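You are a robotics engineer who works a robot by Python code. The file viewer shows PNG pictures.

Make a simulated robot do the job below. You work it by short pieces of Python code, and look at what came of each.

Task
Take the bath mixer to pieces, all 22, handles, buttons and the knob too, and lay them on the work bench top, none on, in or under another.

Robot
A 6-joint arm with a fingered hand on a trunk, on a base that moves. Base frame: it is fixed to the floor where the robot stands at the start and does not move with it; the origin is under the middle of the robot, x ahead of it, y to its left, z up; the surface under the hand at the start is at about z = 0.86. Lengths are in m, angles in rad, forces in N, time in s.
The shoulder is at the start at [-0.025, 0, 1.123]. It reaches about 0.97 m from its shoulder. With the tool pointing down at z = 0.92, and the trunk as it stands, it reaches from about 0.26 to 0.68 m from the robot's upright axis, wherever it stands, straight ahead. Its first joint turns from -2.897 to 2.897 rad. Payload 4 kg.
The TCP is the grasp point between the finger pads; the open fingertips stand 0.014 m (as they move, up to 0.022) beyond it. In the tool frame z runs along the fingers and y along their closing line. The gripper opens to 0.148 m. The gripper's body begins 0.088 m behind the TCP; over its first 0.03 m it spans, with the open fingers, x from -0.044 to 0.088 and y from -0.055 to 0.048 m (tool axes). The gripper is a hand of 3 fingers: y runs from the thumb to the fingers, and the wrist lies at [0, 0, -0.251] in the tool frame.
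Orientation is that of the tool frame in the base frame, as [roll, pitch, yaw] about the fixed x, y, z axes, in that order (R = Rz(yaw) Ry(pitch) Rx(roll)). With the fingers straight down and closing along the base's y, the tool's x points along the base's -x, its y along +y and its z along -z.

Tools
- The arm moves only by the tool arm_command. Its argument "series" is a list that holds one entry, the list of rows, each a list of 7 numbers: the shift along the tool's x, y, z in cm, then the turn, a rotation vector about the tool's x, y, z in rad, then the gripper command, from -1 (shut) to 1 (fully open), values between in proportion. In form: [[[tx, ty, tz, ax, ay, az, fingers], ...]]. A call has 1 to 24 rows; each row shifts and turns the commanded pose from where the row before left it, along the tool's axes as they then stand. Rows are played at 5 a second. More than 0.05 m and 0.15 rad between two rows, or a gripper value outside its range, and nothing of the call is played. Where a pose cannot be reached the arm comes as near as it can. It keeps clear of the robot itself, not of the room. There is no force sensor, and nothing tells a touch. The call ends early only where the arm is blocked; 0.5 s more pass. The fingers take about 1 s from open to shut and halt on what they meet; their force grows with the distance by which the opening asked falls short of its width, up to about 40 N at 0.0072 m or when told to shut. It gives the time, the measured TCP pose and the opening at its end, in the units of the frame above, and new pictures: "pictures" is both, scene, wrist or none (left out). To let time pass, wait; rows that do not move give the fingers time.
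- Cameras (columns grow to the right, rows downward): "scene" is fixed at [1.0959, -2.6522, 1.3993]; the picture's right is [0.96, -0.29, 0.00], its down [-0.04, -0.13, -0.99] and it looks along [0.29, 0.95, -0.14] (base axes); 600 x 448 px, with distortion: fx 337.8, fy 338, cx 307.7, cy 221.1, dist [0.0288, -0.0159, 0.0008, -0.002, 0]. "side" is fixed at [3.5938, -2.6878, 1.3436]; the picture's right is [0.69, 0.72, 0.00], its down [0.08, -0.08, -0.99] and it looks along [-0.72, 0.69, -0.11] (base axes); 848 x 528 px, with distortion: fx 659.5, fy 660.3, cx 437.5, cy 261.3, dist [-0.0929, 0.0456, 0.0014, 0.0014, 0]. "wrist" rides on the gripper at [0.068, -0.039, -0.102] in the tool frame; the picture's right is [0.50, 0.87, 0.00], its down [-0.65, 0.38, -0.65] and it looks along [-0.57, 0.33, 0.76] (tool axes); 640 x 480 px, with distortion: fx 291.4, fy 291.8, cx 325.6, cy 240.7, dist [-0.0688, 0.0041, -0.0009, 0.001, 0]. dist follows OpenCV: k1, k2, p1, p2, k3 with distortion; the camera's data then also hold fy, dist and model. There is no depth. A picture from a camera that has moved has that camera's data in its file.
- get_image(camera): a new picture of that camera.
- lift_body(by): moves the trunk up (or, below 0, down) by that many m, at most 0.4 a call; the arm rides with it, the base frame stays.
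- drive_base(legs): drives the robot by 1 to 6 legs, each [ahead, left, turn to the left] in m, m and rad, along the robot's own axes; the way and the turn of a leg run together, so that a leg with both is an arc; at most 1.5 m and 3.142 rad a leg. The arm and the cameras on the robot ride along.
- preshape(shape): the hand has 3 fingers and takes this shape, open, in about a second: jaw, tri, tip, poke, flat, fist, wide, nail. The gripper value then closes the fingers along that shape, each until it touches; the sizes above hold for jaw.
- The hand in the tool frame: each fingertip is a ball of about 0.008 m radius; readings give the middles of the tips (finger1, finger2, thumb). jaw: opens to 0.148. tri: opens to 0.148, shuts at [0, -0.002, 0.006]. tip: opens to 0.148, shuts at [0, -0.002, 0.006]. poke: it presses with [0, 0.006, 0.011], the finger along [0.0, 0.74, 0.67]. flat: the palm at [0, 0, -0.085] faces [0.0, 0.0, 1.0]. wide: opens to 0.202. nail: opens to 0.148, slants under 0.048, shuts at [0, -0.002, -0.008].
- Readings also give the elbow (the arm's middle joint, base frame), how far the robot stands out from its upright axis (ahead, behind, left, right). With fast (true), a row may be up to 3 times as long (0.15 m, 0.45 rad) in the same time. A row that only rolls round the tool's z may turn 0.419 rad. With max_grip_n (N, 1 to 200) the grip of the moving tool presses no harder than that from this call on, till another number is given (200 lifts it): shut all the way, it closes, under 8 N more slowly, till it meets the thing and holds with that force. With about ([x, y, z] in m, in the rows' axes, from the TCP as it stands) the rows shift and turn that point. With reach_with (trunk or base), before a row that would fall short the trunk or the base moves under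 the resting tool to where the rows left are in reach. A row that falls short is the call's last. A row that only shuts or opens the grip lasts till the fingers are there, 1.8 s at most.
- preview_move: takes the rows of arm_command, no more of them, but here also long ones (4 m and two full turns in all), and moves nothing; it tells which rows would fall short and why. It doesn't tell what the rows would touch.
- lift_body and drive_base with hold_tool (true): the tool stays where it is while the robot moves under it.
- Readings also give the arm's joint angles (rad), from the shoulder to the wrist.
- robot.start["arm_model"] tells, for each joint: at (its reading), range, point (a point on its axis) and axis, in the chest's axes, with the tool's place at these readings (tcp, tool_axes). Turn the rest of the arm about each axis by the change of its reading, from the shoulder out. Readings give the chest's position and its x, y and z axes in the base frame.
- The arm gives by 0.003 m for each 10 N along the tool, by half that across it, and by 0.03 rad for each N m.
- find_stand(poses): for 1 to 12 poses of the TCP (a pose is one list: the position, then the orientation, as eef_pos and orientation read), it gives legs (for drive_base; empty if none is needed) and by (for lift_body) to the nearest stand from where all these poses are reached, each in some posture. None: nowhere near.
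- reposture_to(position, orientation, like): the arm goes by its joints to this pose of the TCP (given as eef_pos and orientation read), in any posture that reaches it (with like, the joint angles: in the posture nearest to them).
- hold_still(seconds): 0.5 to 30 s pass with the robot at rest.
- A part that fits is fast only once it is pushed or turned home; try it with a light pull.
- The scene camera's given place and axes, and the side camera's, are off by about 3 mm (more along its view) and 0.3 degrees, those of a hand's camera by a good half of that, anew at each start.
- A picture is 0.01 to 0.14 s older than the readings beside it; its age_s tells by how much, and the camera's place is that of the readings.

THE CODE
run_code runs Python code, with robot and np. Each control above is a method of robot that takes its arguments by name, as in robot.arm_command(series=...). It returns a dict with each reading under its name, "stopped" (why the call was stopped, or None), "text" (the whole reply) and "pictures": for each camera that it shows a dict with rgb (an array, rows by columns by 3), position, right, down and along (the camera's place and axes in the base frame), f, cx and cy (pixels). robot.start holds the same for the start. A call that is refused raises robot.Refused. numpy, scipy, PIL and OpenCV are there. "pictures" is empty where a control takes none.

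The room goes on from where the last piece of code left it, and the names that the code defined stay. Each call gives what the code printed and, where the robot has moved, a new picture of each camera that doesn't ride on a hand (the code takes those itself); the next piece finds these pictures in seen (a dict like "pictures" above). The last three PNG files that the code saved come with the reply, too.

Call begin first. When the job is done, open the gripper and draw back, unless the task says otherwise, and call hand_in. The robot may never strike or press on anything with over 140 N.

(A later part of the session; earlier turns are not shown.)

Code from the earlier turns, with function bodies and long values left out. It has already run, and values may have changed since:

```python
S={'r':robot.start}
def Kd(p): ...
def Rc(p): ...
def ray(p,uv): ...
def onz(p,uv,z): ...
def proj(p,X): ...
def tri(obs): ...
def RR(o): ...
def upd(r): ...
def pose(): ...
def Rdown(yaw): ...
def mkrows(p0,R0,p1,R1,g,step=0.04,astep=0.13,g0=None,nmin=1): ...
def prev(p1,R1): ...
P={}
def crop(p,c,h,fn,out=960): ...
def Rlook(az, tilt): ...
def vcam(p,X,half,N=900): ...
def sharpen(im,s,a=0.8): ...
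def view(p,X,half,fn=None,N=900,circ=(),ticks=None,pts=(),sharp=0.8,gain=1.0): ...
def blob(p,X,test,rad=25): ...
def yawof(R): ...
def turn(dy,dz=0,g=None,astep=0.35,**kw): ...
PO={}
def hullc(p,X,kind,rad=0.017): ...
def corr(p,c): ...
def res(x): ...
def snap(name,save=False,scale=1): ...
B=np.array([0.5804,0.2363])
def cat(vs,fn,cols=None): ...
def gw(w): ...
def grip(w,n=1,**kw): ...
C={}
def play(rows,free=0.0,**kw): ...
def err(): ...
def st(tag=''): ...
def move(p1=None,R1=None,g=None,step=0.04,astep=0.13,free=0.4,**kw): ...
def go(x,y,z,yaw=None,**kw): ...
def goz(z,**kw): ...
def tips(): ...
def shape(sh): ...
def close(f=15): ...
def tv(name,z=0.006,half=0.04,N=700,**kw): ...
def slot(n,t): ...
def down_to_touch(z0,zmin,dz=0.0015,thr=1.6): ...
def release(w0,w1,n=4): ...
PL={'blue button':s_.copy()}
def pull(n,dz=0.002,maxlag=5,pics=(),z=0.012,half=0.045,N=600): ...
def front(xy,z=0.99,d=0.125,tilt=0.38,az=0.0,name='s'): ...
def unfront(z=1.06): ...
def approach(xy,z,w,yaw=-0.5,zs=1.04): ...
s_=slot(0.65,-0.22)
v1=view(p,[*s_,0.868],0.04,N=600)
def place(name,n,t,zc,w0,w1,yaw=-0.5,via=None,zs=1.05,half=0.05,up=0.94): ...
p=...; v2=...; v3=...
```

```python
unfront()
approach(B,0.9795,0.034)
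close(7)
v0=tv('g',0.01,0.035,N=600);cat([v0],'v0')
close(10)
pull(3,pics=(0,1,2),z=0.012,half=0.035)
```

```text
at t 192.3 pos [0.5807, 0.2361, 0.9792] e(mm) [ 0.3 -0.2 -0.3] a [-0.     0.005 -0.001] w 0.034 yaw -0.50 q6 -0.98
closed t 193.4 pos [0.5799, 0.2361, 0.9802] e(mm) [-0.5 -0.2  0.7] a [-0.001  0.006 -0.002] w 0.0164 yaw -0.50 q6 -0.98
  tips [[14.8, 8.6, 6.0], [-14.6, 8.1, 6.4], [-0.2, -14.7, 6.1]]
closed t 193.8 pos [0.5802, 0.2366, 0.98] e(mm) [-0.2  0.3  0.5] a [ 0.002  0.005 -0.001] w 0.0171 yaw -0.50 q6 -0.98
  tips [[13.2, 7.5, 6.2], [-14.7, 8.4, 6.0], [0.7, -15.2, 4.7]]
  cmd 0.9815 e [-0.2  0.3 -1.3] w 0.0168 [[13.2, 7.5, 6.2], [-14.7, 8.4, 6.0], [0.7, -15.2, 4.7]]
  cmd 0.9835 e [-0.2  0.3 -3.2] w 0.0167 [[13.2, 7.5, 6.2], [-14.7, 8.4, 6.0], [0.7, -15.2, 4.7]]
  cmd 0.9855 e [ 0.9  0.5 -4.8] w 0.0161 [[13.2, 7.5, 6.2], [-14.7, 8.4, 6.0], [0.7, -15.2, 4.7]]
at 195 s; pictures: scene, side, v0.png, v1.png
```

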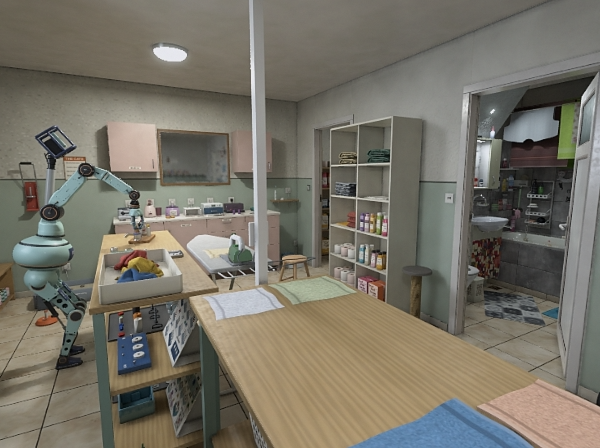

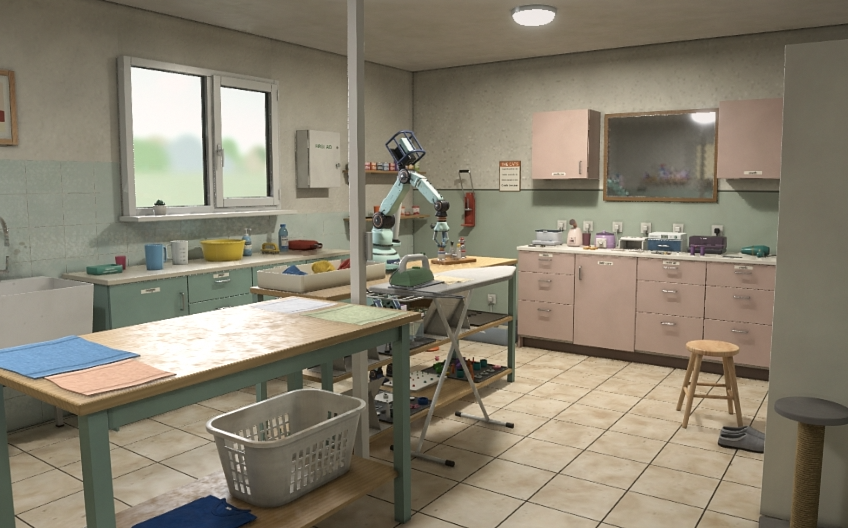

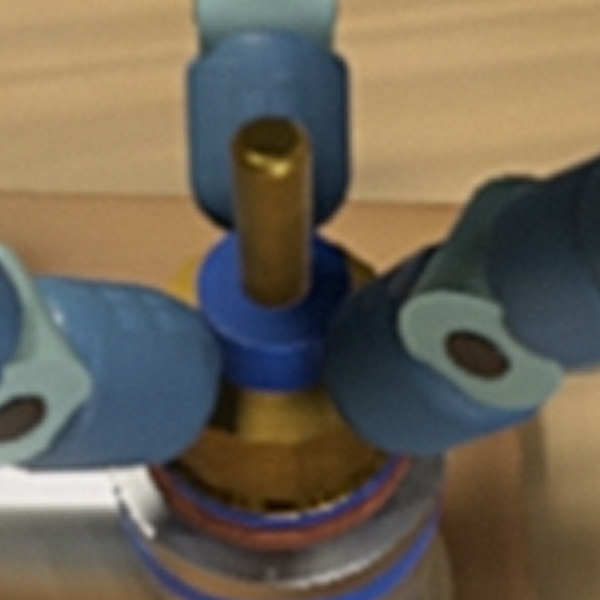

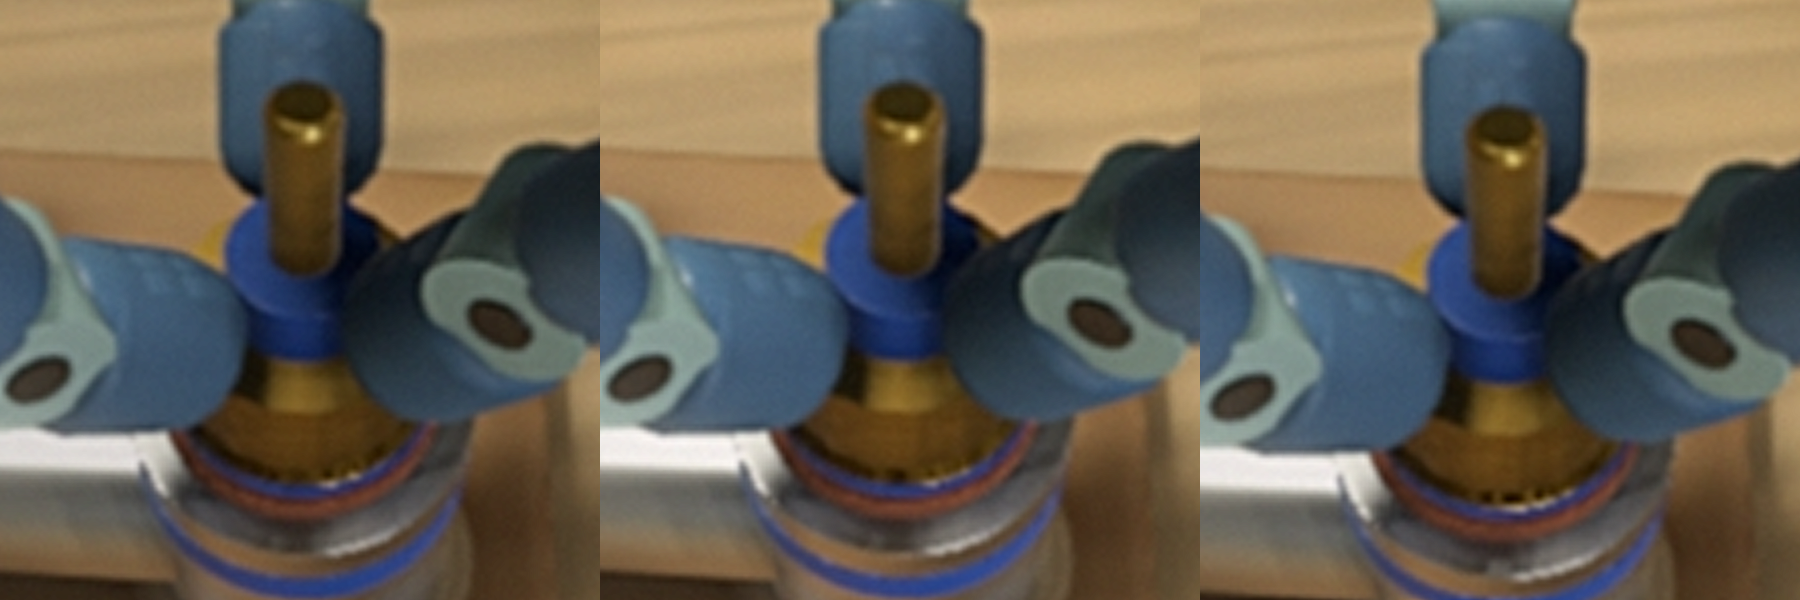

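```python
p=snap('g',True,1.5);P_,R_=pose()
goz(0.9805);release(0.017,0.05,3)
p2=snap('g2',True,1.5)
def fingerpt(p,PO_,uv_rot,sc=1.5,off=0.009):
    uv=np.array([639,479])-np.array(uv_rot)/sc;P_,R_=PO_
    o=R_.T@(p['position']-P_);d=R_.T@ray(p,uv)[0]
    t=(off-o[0])/d[0];return o+t*d
```

```text
released t 197.5 pos [0.5803, 0.2362, 0.9811] e(mm) [-0.1 -0.1  0.6] a [ 0.     0.008 -0.002] w 0.051 yaw -0.50 q6 -0.98
at 198 s; pictures: scene, side, g.png, g2.png
```

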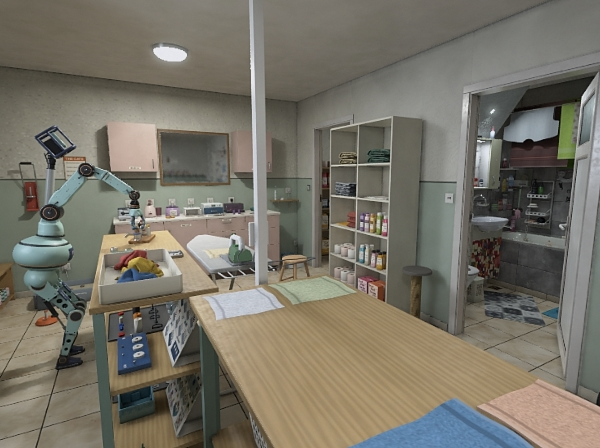

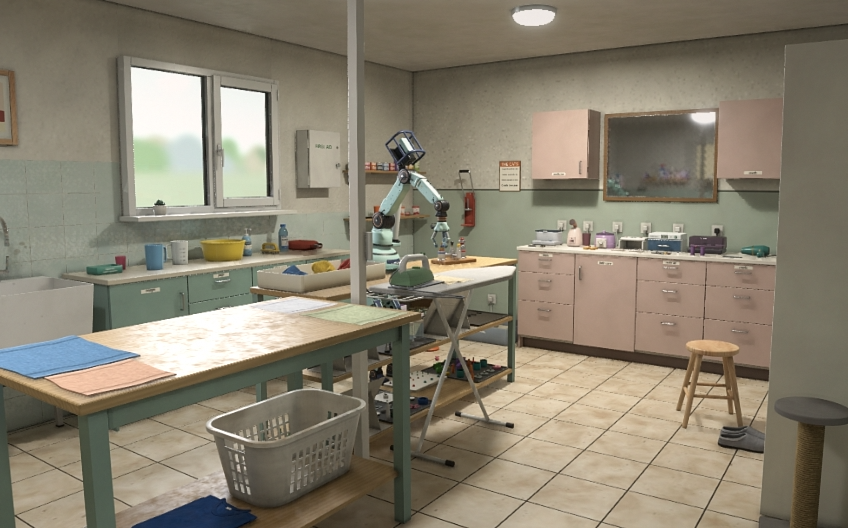

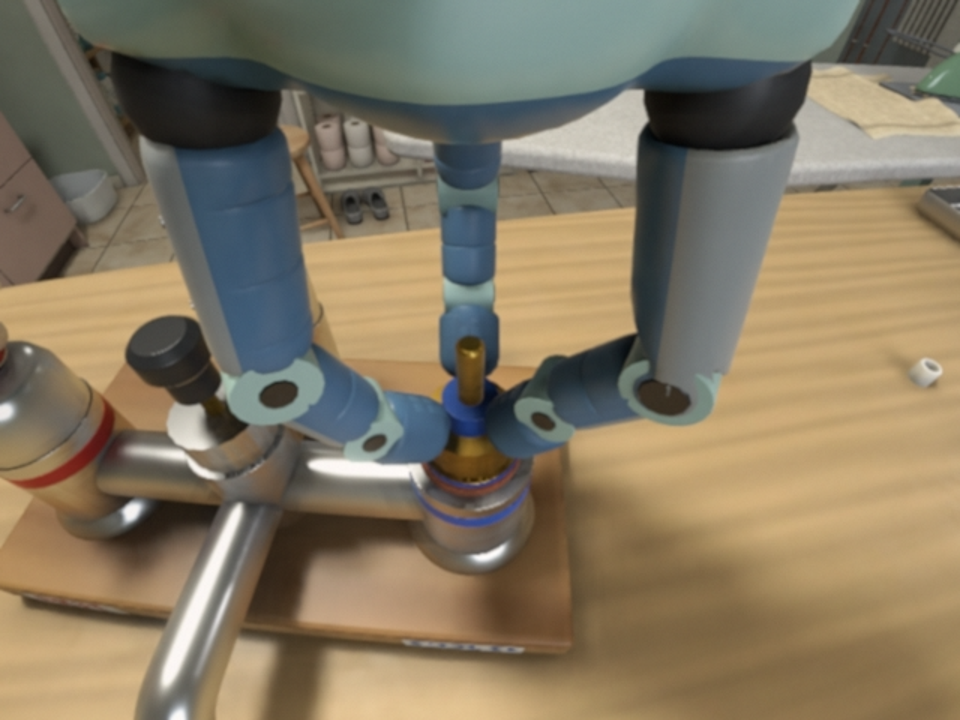

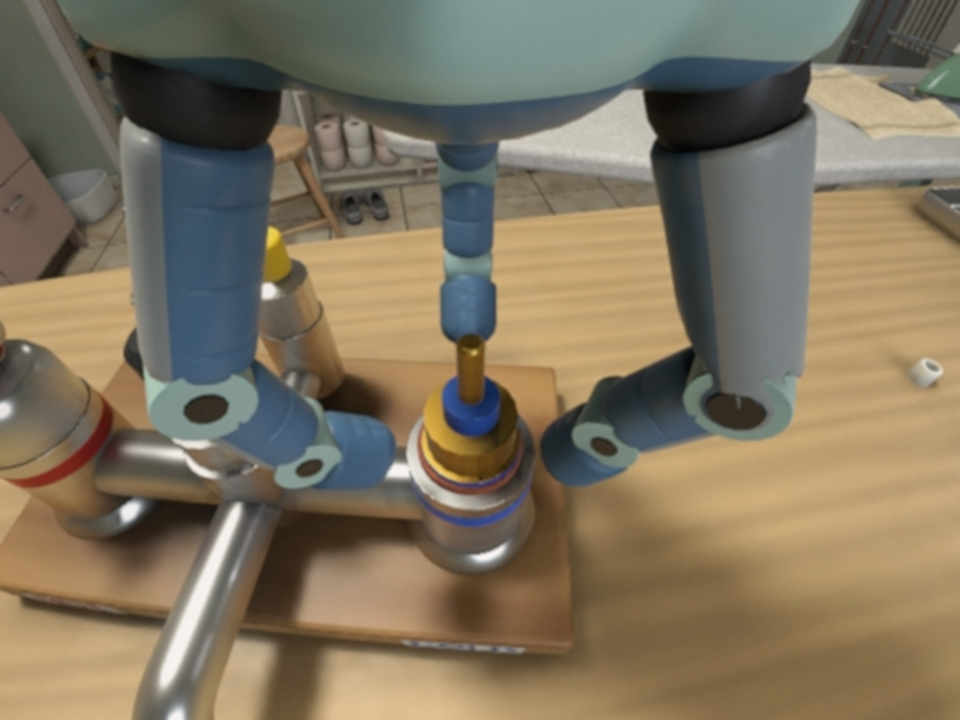

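```python
print(fingerpt(P['g'],PO['g'],(665,397)),fingerpt(P['g'],PO['g'],(543,420)),fingerpt(P['g2'],PO['g2'],(737,410)),fingerpt(P['g2'],PO['g2'],(603,446)))
go(*B,0.985,-3.4);st();go(*B,0.972,step=0.01);go(*B,0.965,step=0.01,free=0);st()
close(7);close(25)
vs=[tv('g',0.004,0.04,N=600)]
def st2():
    r=S['r'];e,a=err();ft=np.array(r['fingertips'])*1000
    print('yaw %.2f z %.4f cmd %.4f e'%(S['yaw'],r['eef_pos'][2],C['p'][2]),np.round(e,1),'ayaw %.3f w %.4f'%(a[2],r['gripper_width']),np.round(ft,1).tolist())
for i in range(2):
    turn(0.3,astep=0.15);st2();vs.append(tv('g',0.004,0.04,N=600))
cat(vs,'v1')
```

```text
[ 0.009  -0.0485 -0.0371] [ 0.009  -0.0267 -0.0124] [ 0.009  -0.0602 -0.0394] [ 0.009  -0.042  -0.0114]
 t 200.3 pos [0.5799, 0.2355, 0.984] e(mm) [-0.3 -0.5 -0.6] a [ 0.001 -0.001 -0.002] w 0.051 yaw -3.40 q6 1.92
 t 201.6 pos [0.5818, 0.2363, 0.964] e(mm) [ 1.4  0.  -1. ] a [ 0.003  0.    -0.001] w 0.051 yaw -3.40 q6 1.92
closed t 203.2 pos [0.5812, 0.2357, 0.9632] e(mm) [ 0.8 -0.6 -1.8] a [ 0.003  0.    -0.001] w 0.0278 yaw -3.40 q6 1.92
  tips [[17.6, 10.0, 6.2], [-19.2, 11.1, 5.7], [0.2, -20.7, 6.4]]
closed t 203.9 pos [0.5813, 0.2359, 0.9629] e(mm) [ 0.9 -0.4 -2.1] a [ 0.001  0.006 -0.003] w 0.0284 yaw -3.40 q6 1.92
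  tips [[16.9, 10.0, 5.3], [-17.2, 9.8, 4.7], [-0.4, -20.2, 5.2]]
yaw -3.10 z 0.9643 cmd 0.9650 e [ 2.4  0.8 -0.7] ayaw -0.006 w 0.0269 [[12.9, 12.5, 3.6], [-20.7, 6.2, 5.9], [1.0, -18.9, 5.4]]
yaw -2.80 z 0.9650 cmd 0.9650 e [ 1.5 -0.2  0. ] ayaw 0.000 w 0.0266 [[13.9, 11.0, 4.6], [-18.8, 7.0, 5.2], [1.0, -18.9, 5.4]]
at 206 s; pictures: scene, side, v1.png
```

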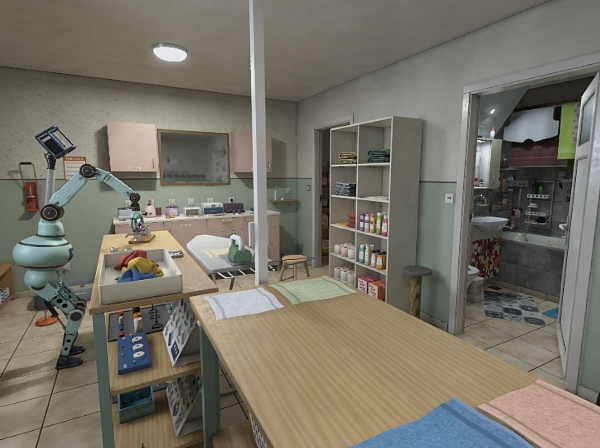

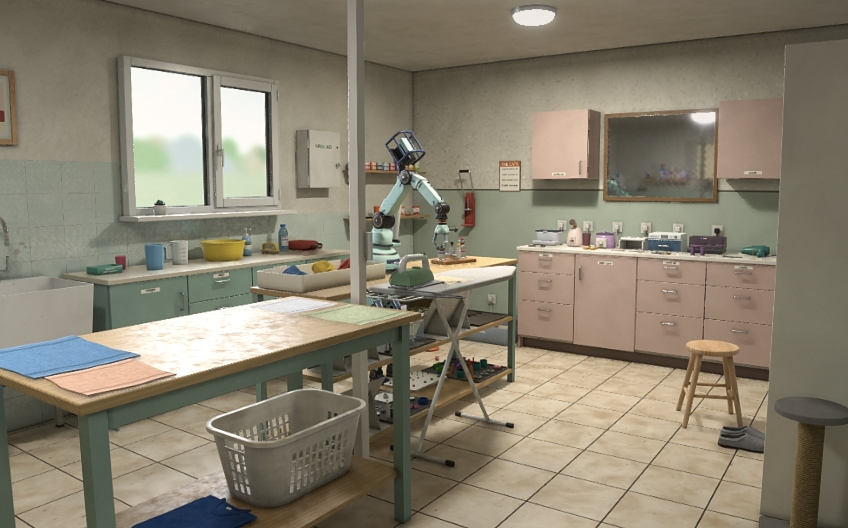

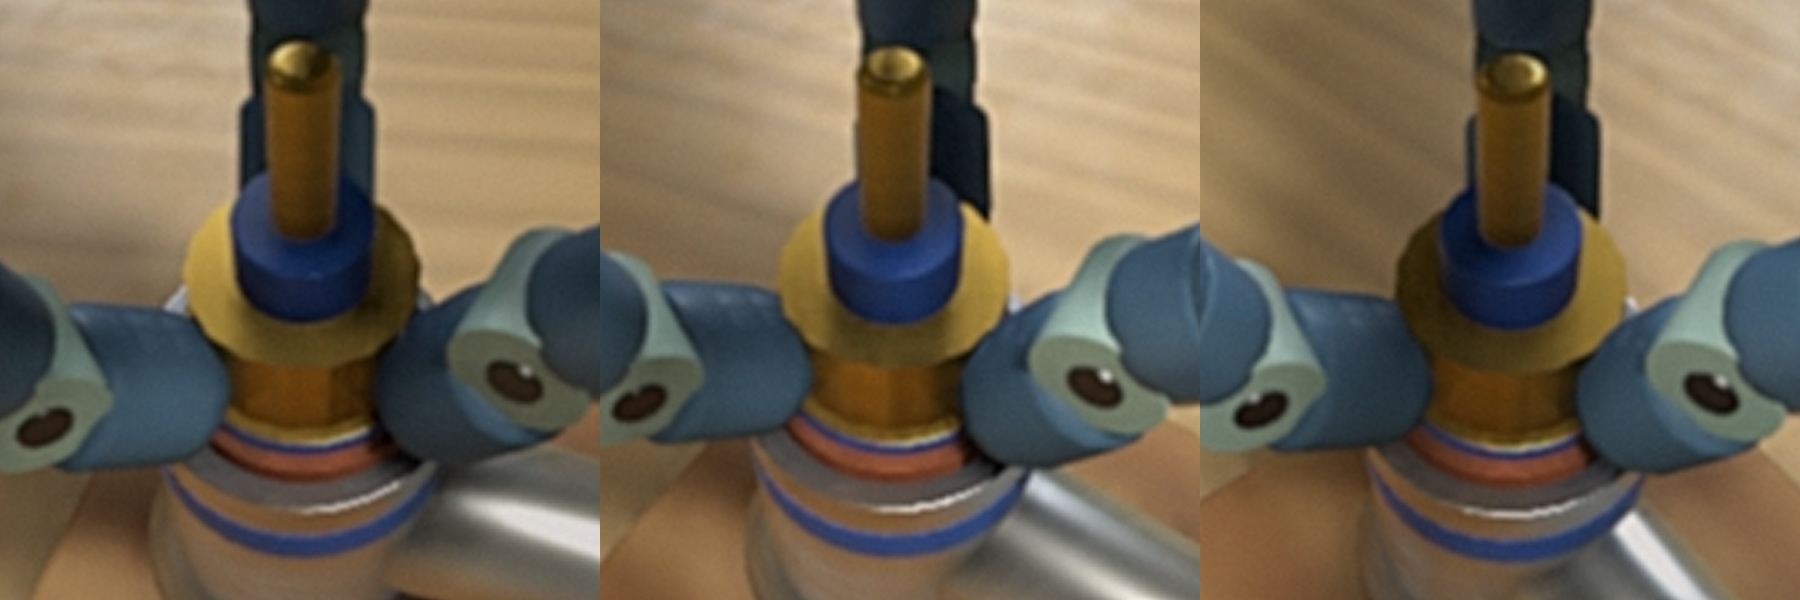

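```python
goz(C['p'][2]+0.001)
vs=[]
for i in range(4):
    turn(0.7,astep=0.2);st2()
    if i!=2: vs.append(tv('g',0.004,0.04,N=600))
cat(vs,'v1')
```

```text
yaw -2.10 z 0.9653 cmd 0.9660 e [ 1.   0.6 -0.7] ayaw 0.002 w 0.0264 [[13.9, 11.0, 4.6], [-18.8, 7.0, 5.2], [-0.8, -20.0, 5.0]]
yaw -1.40 z 0.9657 cmd 0.9660 e [ 0.3 -0.4 -0.3] ayaw 0.005 w 0.0264 [[14.6, 11.6, 4.4], [-18.8, 7.0, 5.2], [-0.8, -20.0, 5.0]]
yaw -0.70 z 0.9642 cmd 0.9660 e [-0.8  0.3 -1.8] ayaw 0.003 w 0.0264 [[14.7, 10.6, 4.7], [-18.8, 7.0, 5.2], [-0.8, -20.0, 5.0]]
yaw -0.00 z 0.9663 cmd 0.9660 e [-1.3 -1.2  0.3] ayaw 0.006 w 0.0264 [[14.7, 10.6, 4.7], [-18.8, 7.0, 5.2], [-0.8, -20.0, 5.0]]
at 211 s; pictures: scene, side, v1.png
```

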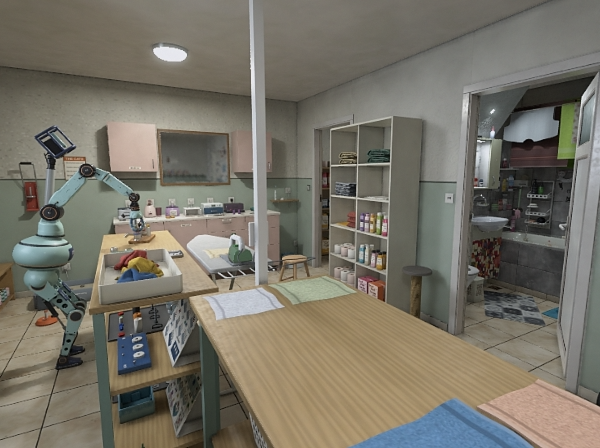

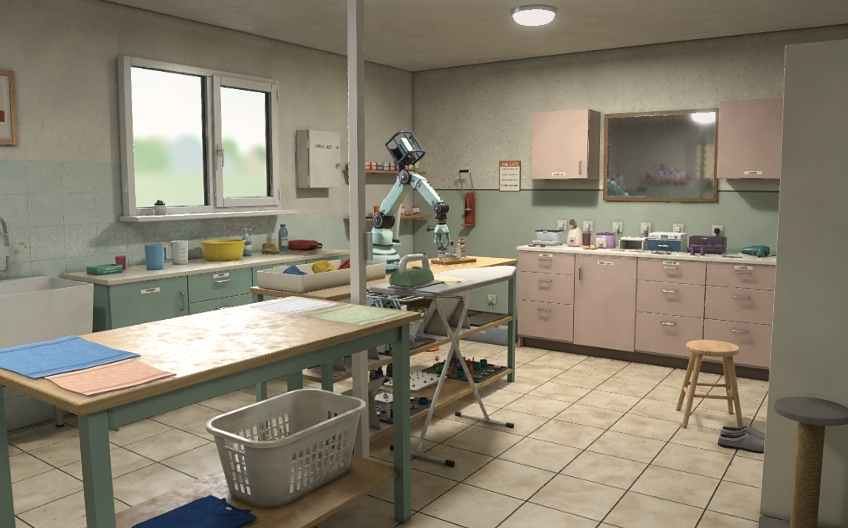

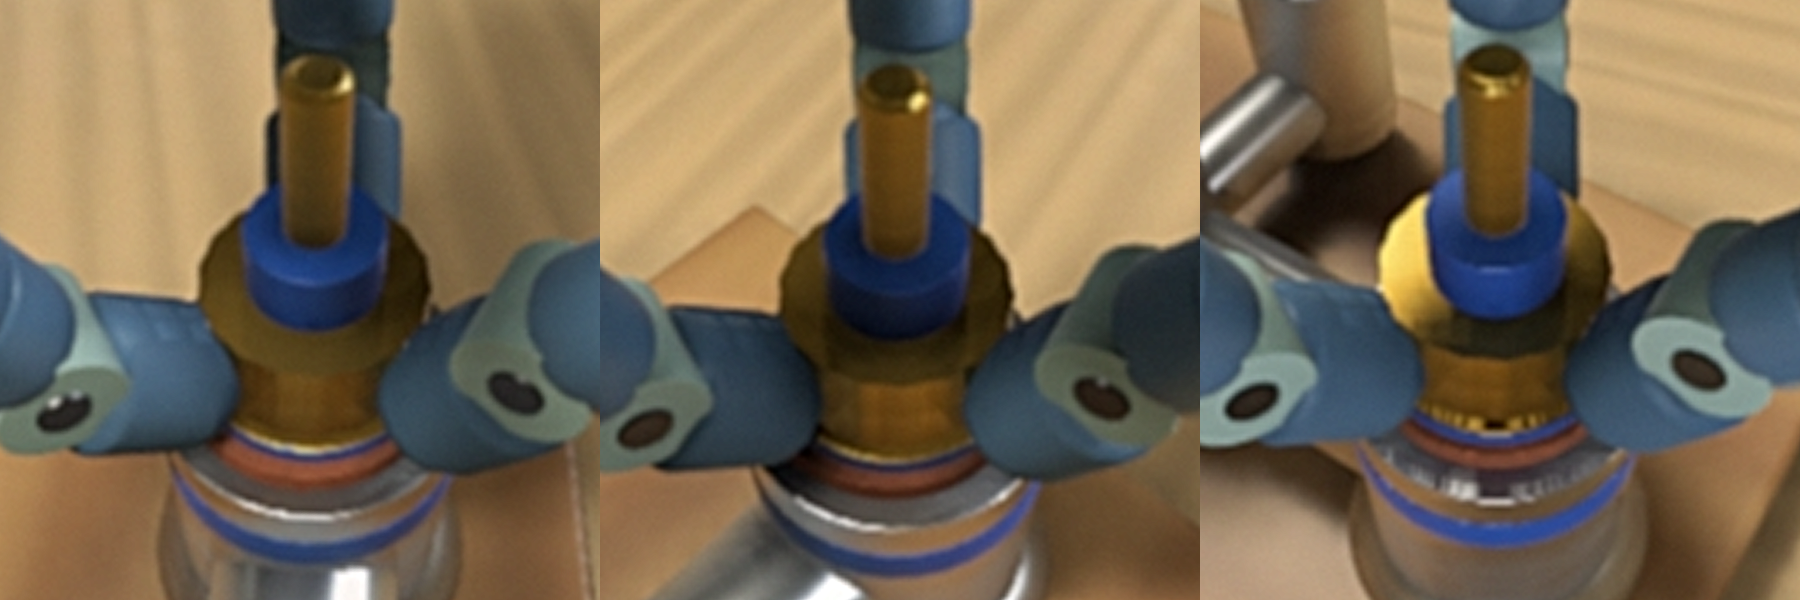

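```python
turn(1.35,astep=0.2);st2()
pull(3,dz=0.0015,maxlag=3.5,pics=(0,1,2),z=0.006,half=0.04)
```

```text
yaw 1.35 z 0.9667 cmd 0.9660 e [ 0.7 -2.9  0.7] ayaw 0.007 w 0.0263 [[14.7, 10.6, 4.7], [-18.6, 8.3, 5.1], [-0.8, -20.0, 5.0]]
  cmd 0.9675 e [ 0.6 -2.9 -0.8] w 0.0263 [[14.7, 10.6, 4.7], [-18.6, 8.3, 5.1], [-0.8, -20.0, 5.0]]
  cmd 0.9690 e [ 0.6 -2.9 -2.3] w 0.0263 [[14.7, 10.6, 4.7], [-18.6, 8.3, 5.1], [-0.8, -20.0, 5.0]]
  cmd 0.9705 e [ 0.7 -2.8 -3.6] w 0.0262 [[14.7, 10.6, 4.7], [-18.2, 8.0, 6.0], [-0.8, -20.0, 5.0]]
at 214 s; pictures: scene, side, v1.png
```

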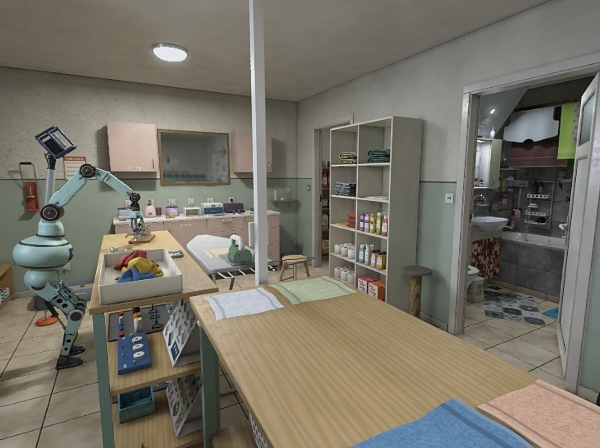

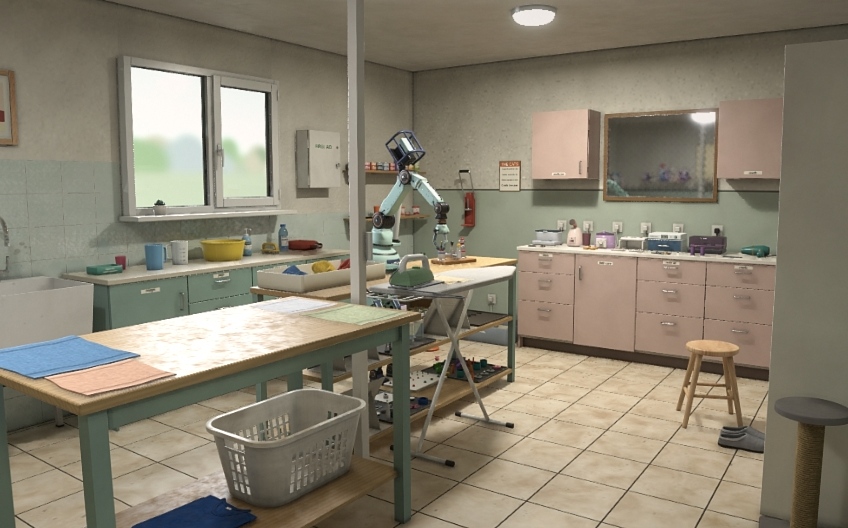

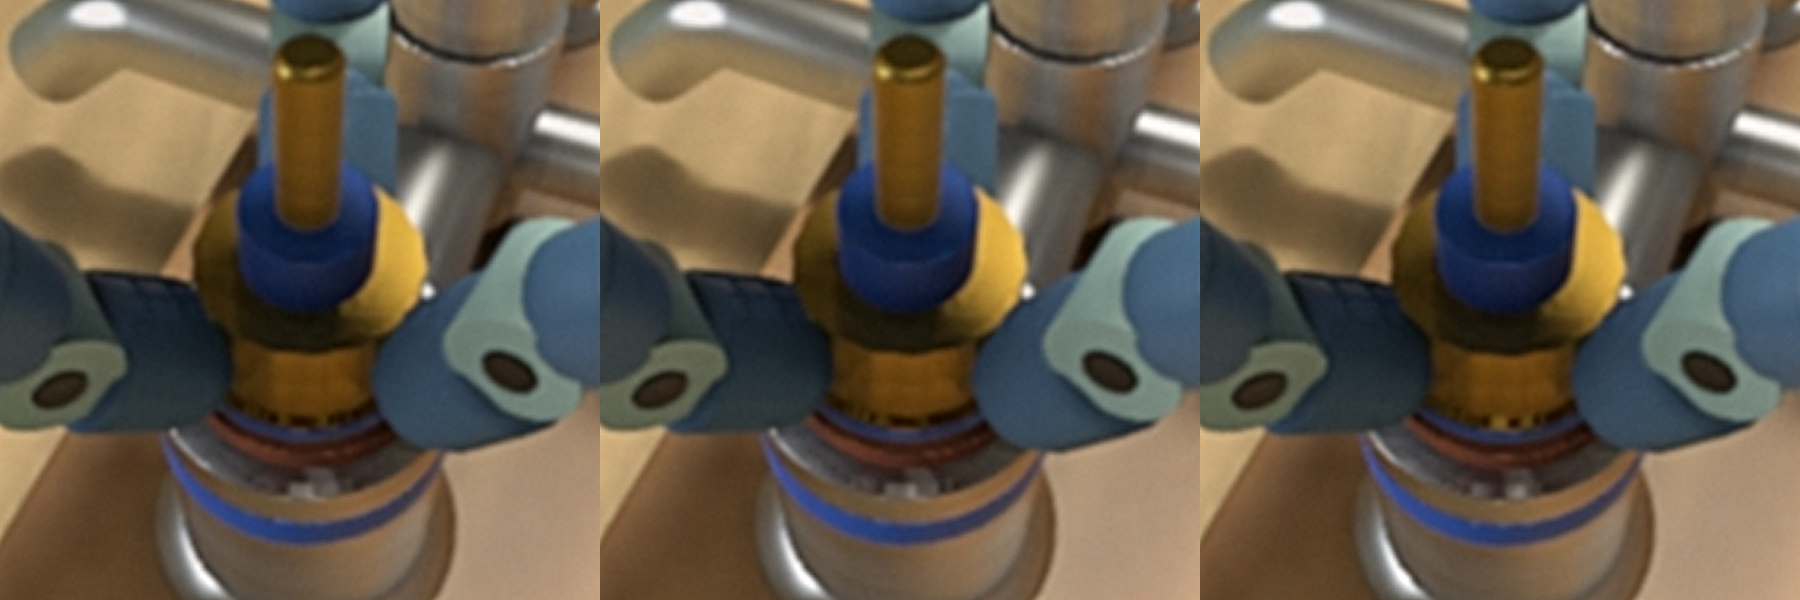

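```python
def stroke(xy,z,w_open,f=20,y0=-3.6,y1=1.4,rise=0.002,half=0.04):
    # assumes the hand is open round the part
    turn(y0-S['yaw']);go(*xy,z,step=0.01,free=0.3);st('open')
    close(7);close(f)
    v=[tv('g',0.004,half,N=600)]
    n=5
    for i in range(n):
        dy=(y1-y0)/n
        rows=[[0,0,-rise*100/n/7,0,0,-dy/7,-1]]*7
        play(rows);S['yaw']+=dy;st2()
    v.append(tv('g',0.004,half,N=600))
    return v
def testpull(d=0.004):
    z0=S['r']['eef_pos'][2];c0=C['p'][2]
    goz(z0+d,step=0.002);st2();return S['r']['eef_pos'][2]-z0
goz(0.967);release(0.028,0.048,3)
vs=stroke(B,0.967,0.048,rise=0.003)
print(testpull());vs.append(tv('g',0.004,0.04,N=600));cat(vs,'v1')
```

```text
released t 216.3 pos [0.5801, 0.2355, 0.9683] e(mm) [-0.3 -0.8  1.3] a [-0.001  0.008  0.003] w 0.0472 yaw 1.35 q6 -2.84
open t 220.2 pos [0.5805, 0.2361, 0.9667] e(mm) [ 0.1 -0.1 -0.2] a [0.001 0.003 0.004] w 0.0472 yaw -3.60 q6 2.11
closed t 221.9 pos [0.5802, 0.236, 0.9664] e(mm) [-0.2 -0.2 -0.5] a [0.    0.004 0.004] w 0.0272 yaw -3.60 q6 2.11
  tips [[18.0, 11.5, 6.5], [-17.7, 11.2, 6.2], [-0.2, -21.7, 5.5]]
closed t 223.0 pos [0.5801, 0.236, 0.9665] e(mm) [-0.3 -0.2 -0.4] a [0.    0.004 0.004] w 0.0271 yaw -3.60 q6 2.11
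  tips [[17.3, 9.8, 5.8], [-18.2, 9.7, 7.0], [0.6, -20.0, 5.0]]
yaw -2.60 z 0.9668 cmd 0.9675 e [-0.5 -0.3 -0.7] ayaw 0.004 w 0.0265 [[17.3, 9.8, 5.8], [-18.2, 9.7, 7.0], [0.6, -20.0, 5.0]]
yaw -1.60 z 0.9669 cmd 0.9681 e [-0.   0.1 -1.2] ayaw 0.004 w 0.0267 [[17.3, 9.8, 5.8], [-17.3, 10.0, 5.6], [0.6, -20.0, 5.0]]
yaw -0.60 z 0.9672 cmd 0.9687 e [ 0.3  0.3 -1.5] ayaw 0.002 w 0.0268 [[17.3, 9.8, 5.8], [-17.3, 10.0, 5.6], [-0.1, -21.0, 5.5]]
yaw 0.40 z 0.9669 cmd 0.9693 e [ 1.   0.7 -2.4] ayaw 0.003 w 0.0260 [[17.3, 9.8, 5.8], [-17.3, 10.0, 5.6], [-0.1, -19.4, 4.7]]
yaw 1.40 z 0.9672 cmd 0.9699 e [ 0.7  0.9 -2.7] ayaw 0.005 w 0.0260 [[17.3, 9.8, 5.8], [-17.3, 10.0, 5.6], [-0.1, -19.4, 4.7]]
yaw 1.40 z 0.9685 cmd 0.9712 e [ 2.2 -0.3 -2.7] ayaw 0.002 w 0.0259 [[17.3, 9.8, 5.8], [-17.3, 10.0, 5.6], [-0.1, -19.4, 4.7]]
0.0013000000000000789
at 232 s; pictures: scene, side, v1.png
```

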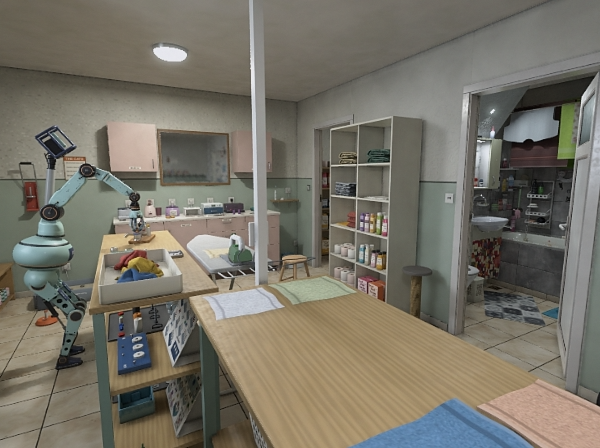

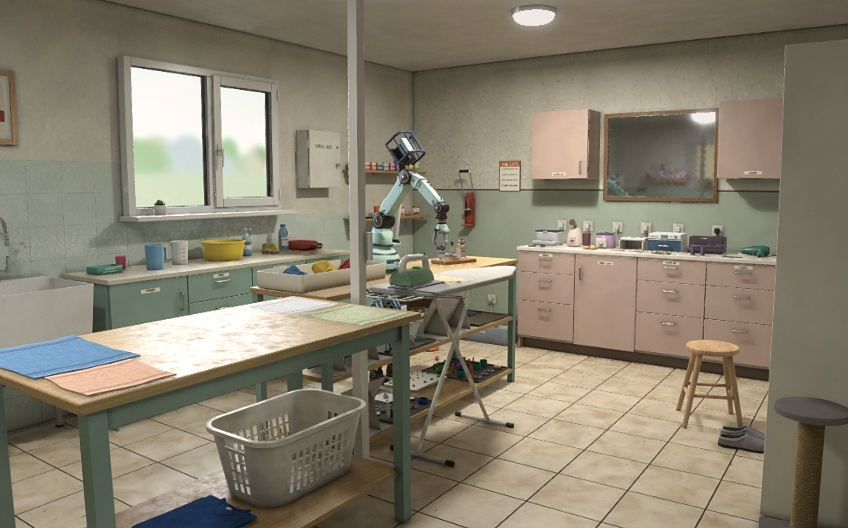

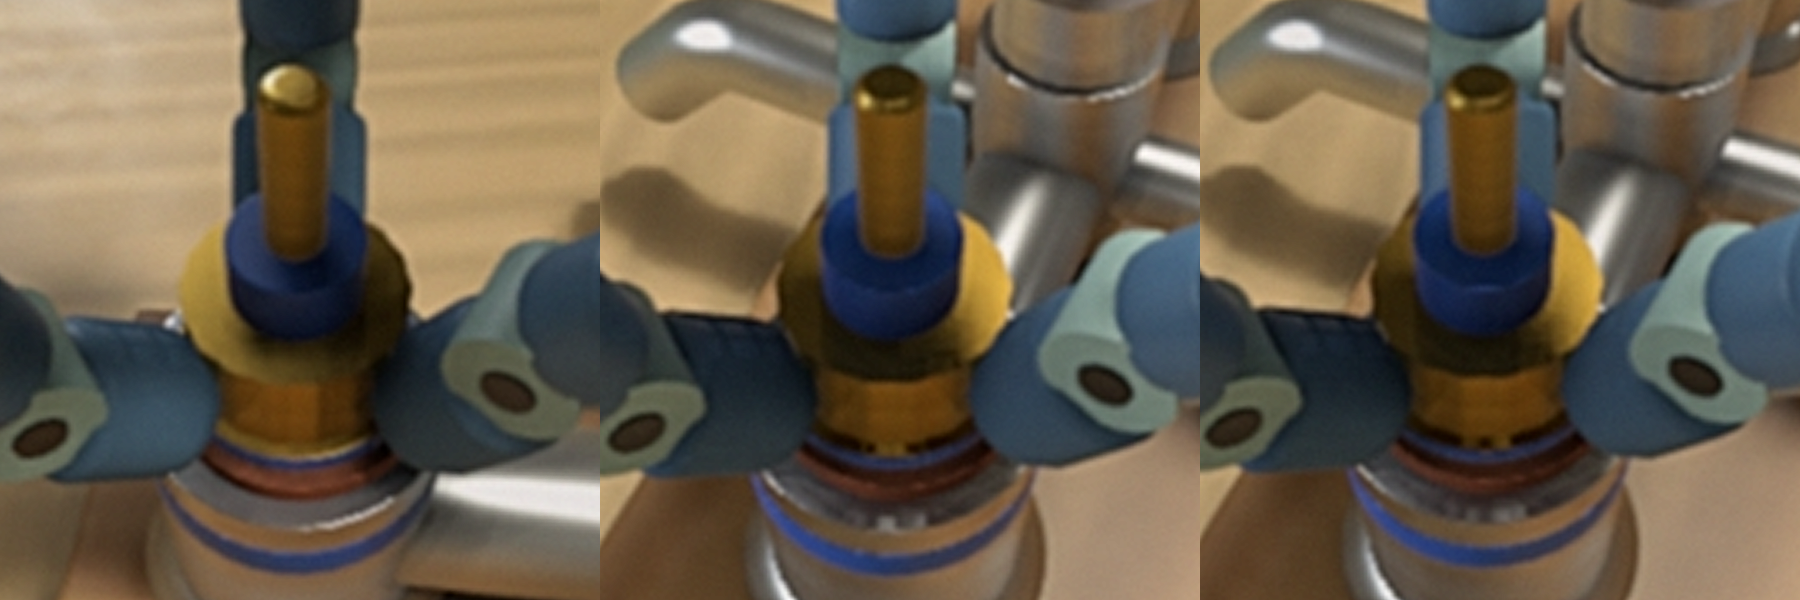

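```python
goz(0.968);release(0.028,0.05,3)
goz(1.04,step=0.02);turn(-0.5-S['yaw']);go(B[0]-0.04,B[1],1.05)
pold=P['s']
p=front(B,z=0.99,d=0.115,name='s2')
v2=view(pold,[*B,0.957],0.03,N=800,ticks=(*B,0.935,0.98,0.024),circ=[(*B,0.943,0.022)]);
v3=view(p,[*B,0.957],0.03,N=800,ticks=(*B,0.935,0.98,0.024),circ=[(*B,0.943,0.022)]);
cat([v2,v3],'v1')
```

```text
released t 234.6 pos [0.5812, 0.237, 0.9707] e(mm) [0.8 0.8 2.7] a [0.003 0.001 0.001] w 0.052 yaw 1.40 q6 -2.89
 t 242.4 pos [0.4648, 0.237, 0.9912] e(mm) [-0.4  0.4  0.7] a [-0.003  0.002 -0.   ] w 0.148 yaw -0.56 q6 -0.62
at 242 s; pictures: scene, side, v1.png
```

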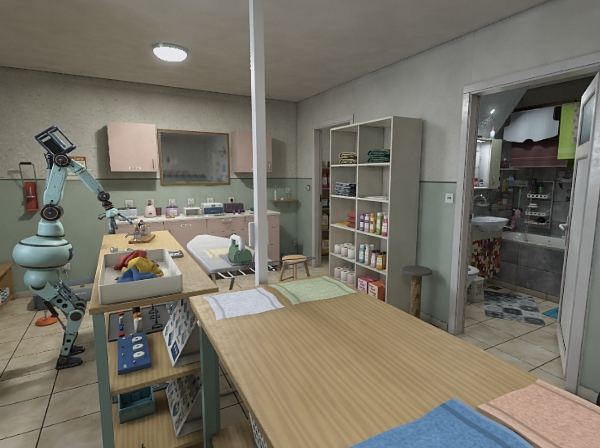

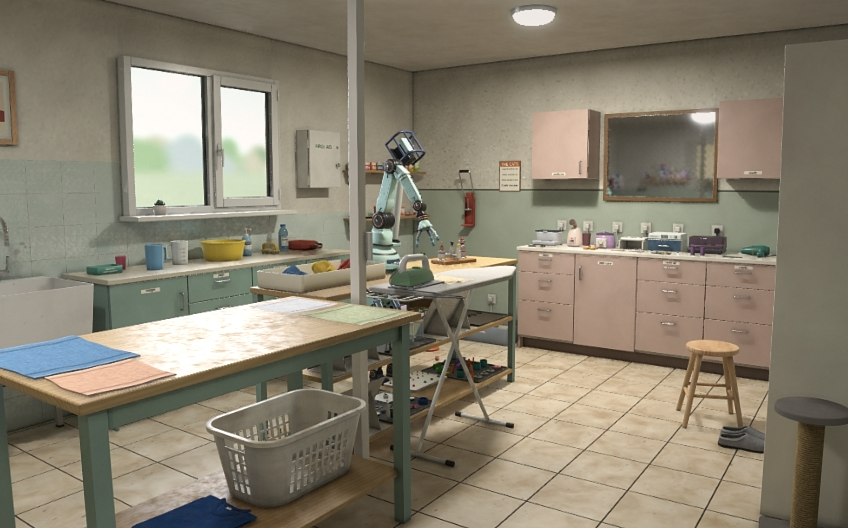

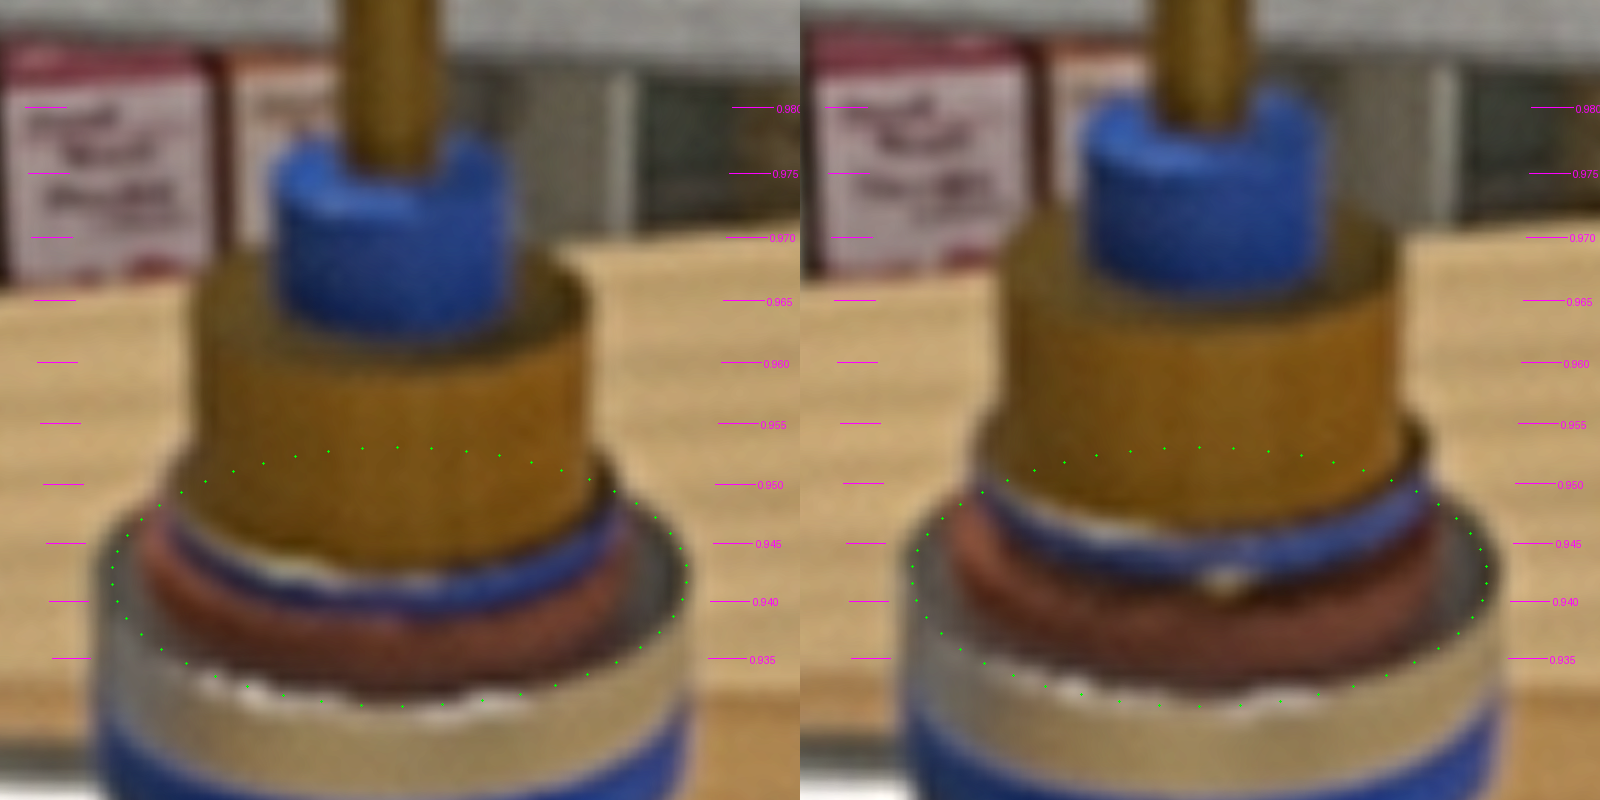

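```python
def testpull(d=0.005):
    z0=S['r']['eef_pos'][2]
    goz(z0+d,step=0.002);st2();return S['r']['eef_pos'][2]-z0
unfront();go(*B,1.04);grip(0.05);turn(-3.6-S['yaw']);go(*B,0.99,step=0.02)
z=0.968
for k in range(2):
    vs=stroke(B,z,0.048,rise=0.003)
    d=testpull();print('rise',d);vs.append(tv('g',0.004,0.04,N=600));cat(vs,'v%d'%k)
    if d>0.0035: break
    z+=0.0017;goz(z);release(0.028,0.048,3)
```

```text
open t 251.7 pos [0.58, 0.2363, 0.9668] e(mm) [-0.3  0.  -0.8] a [ 0.002  0.003 -0.001] w 0.0482 yaw -3.60 q6 2.12
closed t 253.0 pos [0.5804, 0.2363, 0.9669] e(mm) [ 0.1  0.  -0.7] a [ 0.001  0.001 -0.001] w 0.0241 yaw -3.60 q6 2.12
  tips [[19.3, 10.7, 5.5], [-19.0, 9.8, 6.1], [-0.3, -20.1, 5.3]]
closed t 253.8 pos [0.5804, 0.2363, 0.9664] e(mm) [ 0.1  0.  -1.2] a [ 0.001  0.001 -0.001] w 0.025 yaw -3.60 q6 2.12
  tips [[17.8, 10.5, 6.2], [-18.6, 9.9, 5.7], [-0.3, -20.1, 5.3]]
yaw -2.60 z 0.9670 cmd 0.9682 e [-0.3 -0.1 -1.2] ayaw -0.002 w 0.0248 [[17.8, 10.5, 6.2], [-17.0, 9.1, 5.6], [-0.3, -20.1, 5.3]]
yaw -1.60 z 0.9683 cmd 0.9688 e [-0.8 -1.7 -0.5] ayaw 0.005 w 0.0247 [[17.3, 10.4, 5.8], [-18.4, 8.9, 5.9], [-0.3, -20.1, 5.3]]
yaw -0.60 z 0.9685 cmd 0.9694 e [-1.2 -0.7 -0.9] ayaw 0.005 w 0.0244 [[17.3, 10.4, 5.8], [-17.3, 10.3, 5.1], [0.1, -18.1, 6.1]]
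yaw 0.40 z 0.9699 cmd 0.9700 e [ 1.   0.3 -0.1] ayaw 0.007 w 0.0244 [[17.3, 10.4, 5.8], [-17.3, 10.3, 5.1], [0.1, -18.1, 6.1]]
yaw 1.40 z 0.9697 cmd 0.9706 e [ 1.5  0.3 -0.9] ayaw 0.005 w 0.0244 [[18.1, 10.4, 6.1], [-17.5, 9.9, 5.8], [0.1, -18.1, 6.1]]
yaw 1.40 z 0.9697 cmd 0.9747 e [ 1.8 -1.1 -5. ] ayaw 0.004 w 0.0242 [[18.1, 10.4, 6.1], [-17.5, 9.9, 5.8], [0.1, -18.1, 6.1]]
rise 0.0
released t 266.6 pos [0.5798, 0.2362, 0.9702] e(mm) [-0.5 -0.1  0.5] a [-0.002  0.003  0.004] w 0.0484 yaw 1.40 q6 -2.89
open t 270.5 pos [0.5805, 0.2355, 0.9696] e(mm) [ 0.1 -0.6 -0.1] a [ 0.002 -0.002  0.002] w 0.0484 yaw -3.60 q6 2.11
closed t 272.1 pos [0.5809, 0.2354, 0.9692] e(mm) [ 0.5 -0.7 -0.5] a [ 0.002 -0.002  0.004] w 0.0283 yaw -3.60 q6 2.11
  tips [[18.2, 11.3, 6.1], [-19.3, 10.7, 5.5], [0.4, -20.0, 5.2]]
closed t 272.6 pos [0.581, 0.2354, 0.9692] e(mm) [ 0.6 -0.7 -0.5] a [ 0.002 -0.002  0.004] w 0.027 yaw -3.60 q6 2.11
  tips [[16.9, 9.6, 6.0], [-19.2, 10.5, 5.3], [-0.1, -19.4, 5.2]]
yaw -2.60 z 0.9709 cmd 0.9703 e [0.1 1.3 0.6] ayaw 0.004 w 0.0270 [[16.5, 10.2, 5.4], [-19.2, 10.5, 5.3], [-0.1, -19.4, 5.2]]
yaw -1.60 z 0.9723 cmd 0.9709 e [0.5 0.4 1.4] ayaw 0.002 w 0.0272 [[16.5, 10.2, 5.4], [-18.6, 9.7, 5.1], [0.5, -19.3, 5.1]]
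yaw -0.60 z 0.9706 cmd 0.9715 e [-1.   0.7 -0.9] ayaw 0.009 w 0.0272 [[17.0, 8.4, 5.5], [-17.3, 10.0, 4.9], [0.5, -19.3, 5.1]]
yaw 0.40 z 0.9725 cmd 0.9721 e [ 1.8 -1.2  0.4] ayaw 0.008 w 0.0269 [[17.5, 8.9, 6.1], [-18.4, 11.0, 5.0], [0.4, -19.1, 5.0]]
yaw 1.40 z 0.9742 cmd 0.9727 e [0.6 1.2 1.5] ayaw 0.010 w 0.0269 [[16.4, 10.3, 6.3], [-18.3, 9.6, 5.2], [0.4, -19.1, 5.0]]
yaw 1.40 z 0.9807 cmd 0.9792 e [1.6 0.6 1.5] ayaw 0.007 w 0.0268 [[18.1, 11.2, 5.9], [-18.4, 11.0, 4.9], [0.3, -18.2, 4.2]]
rise 0.006500000000000061
at 283 s; pictures: scene, side, v0.png, v1.png
```

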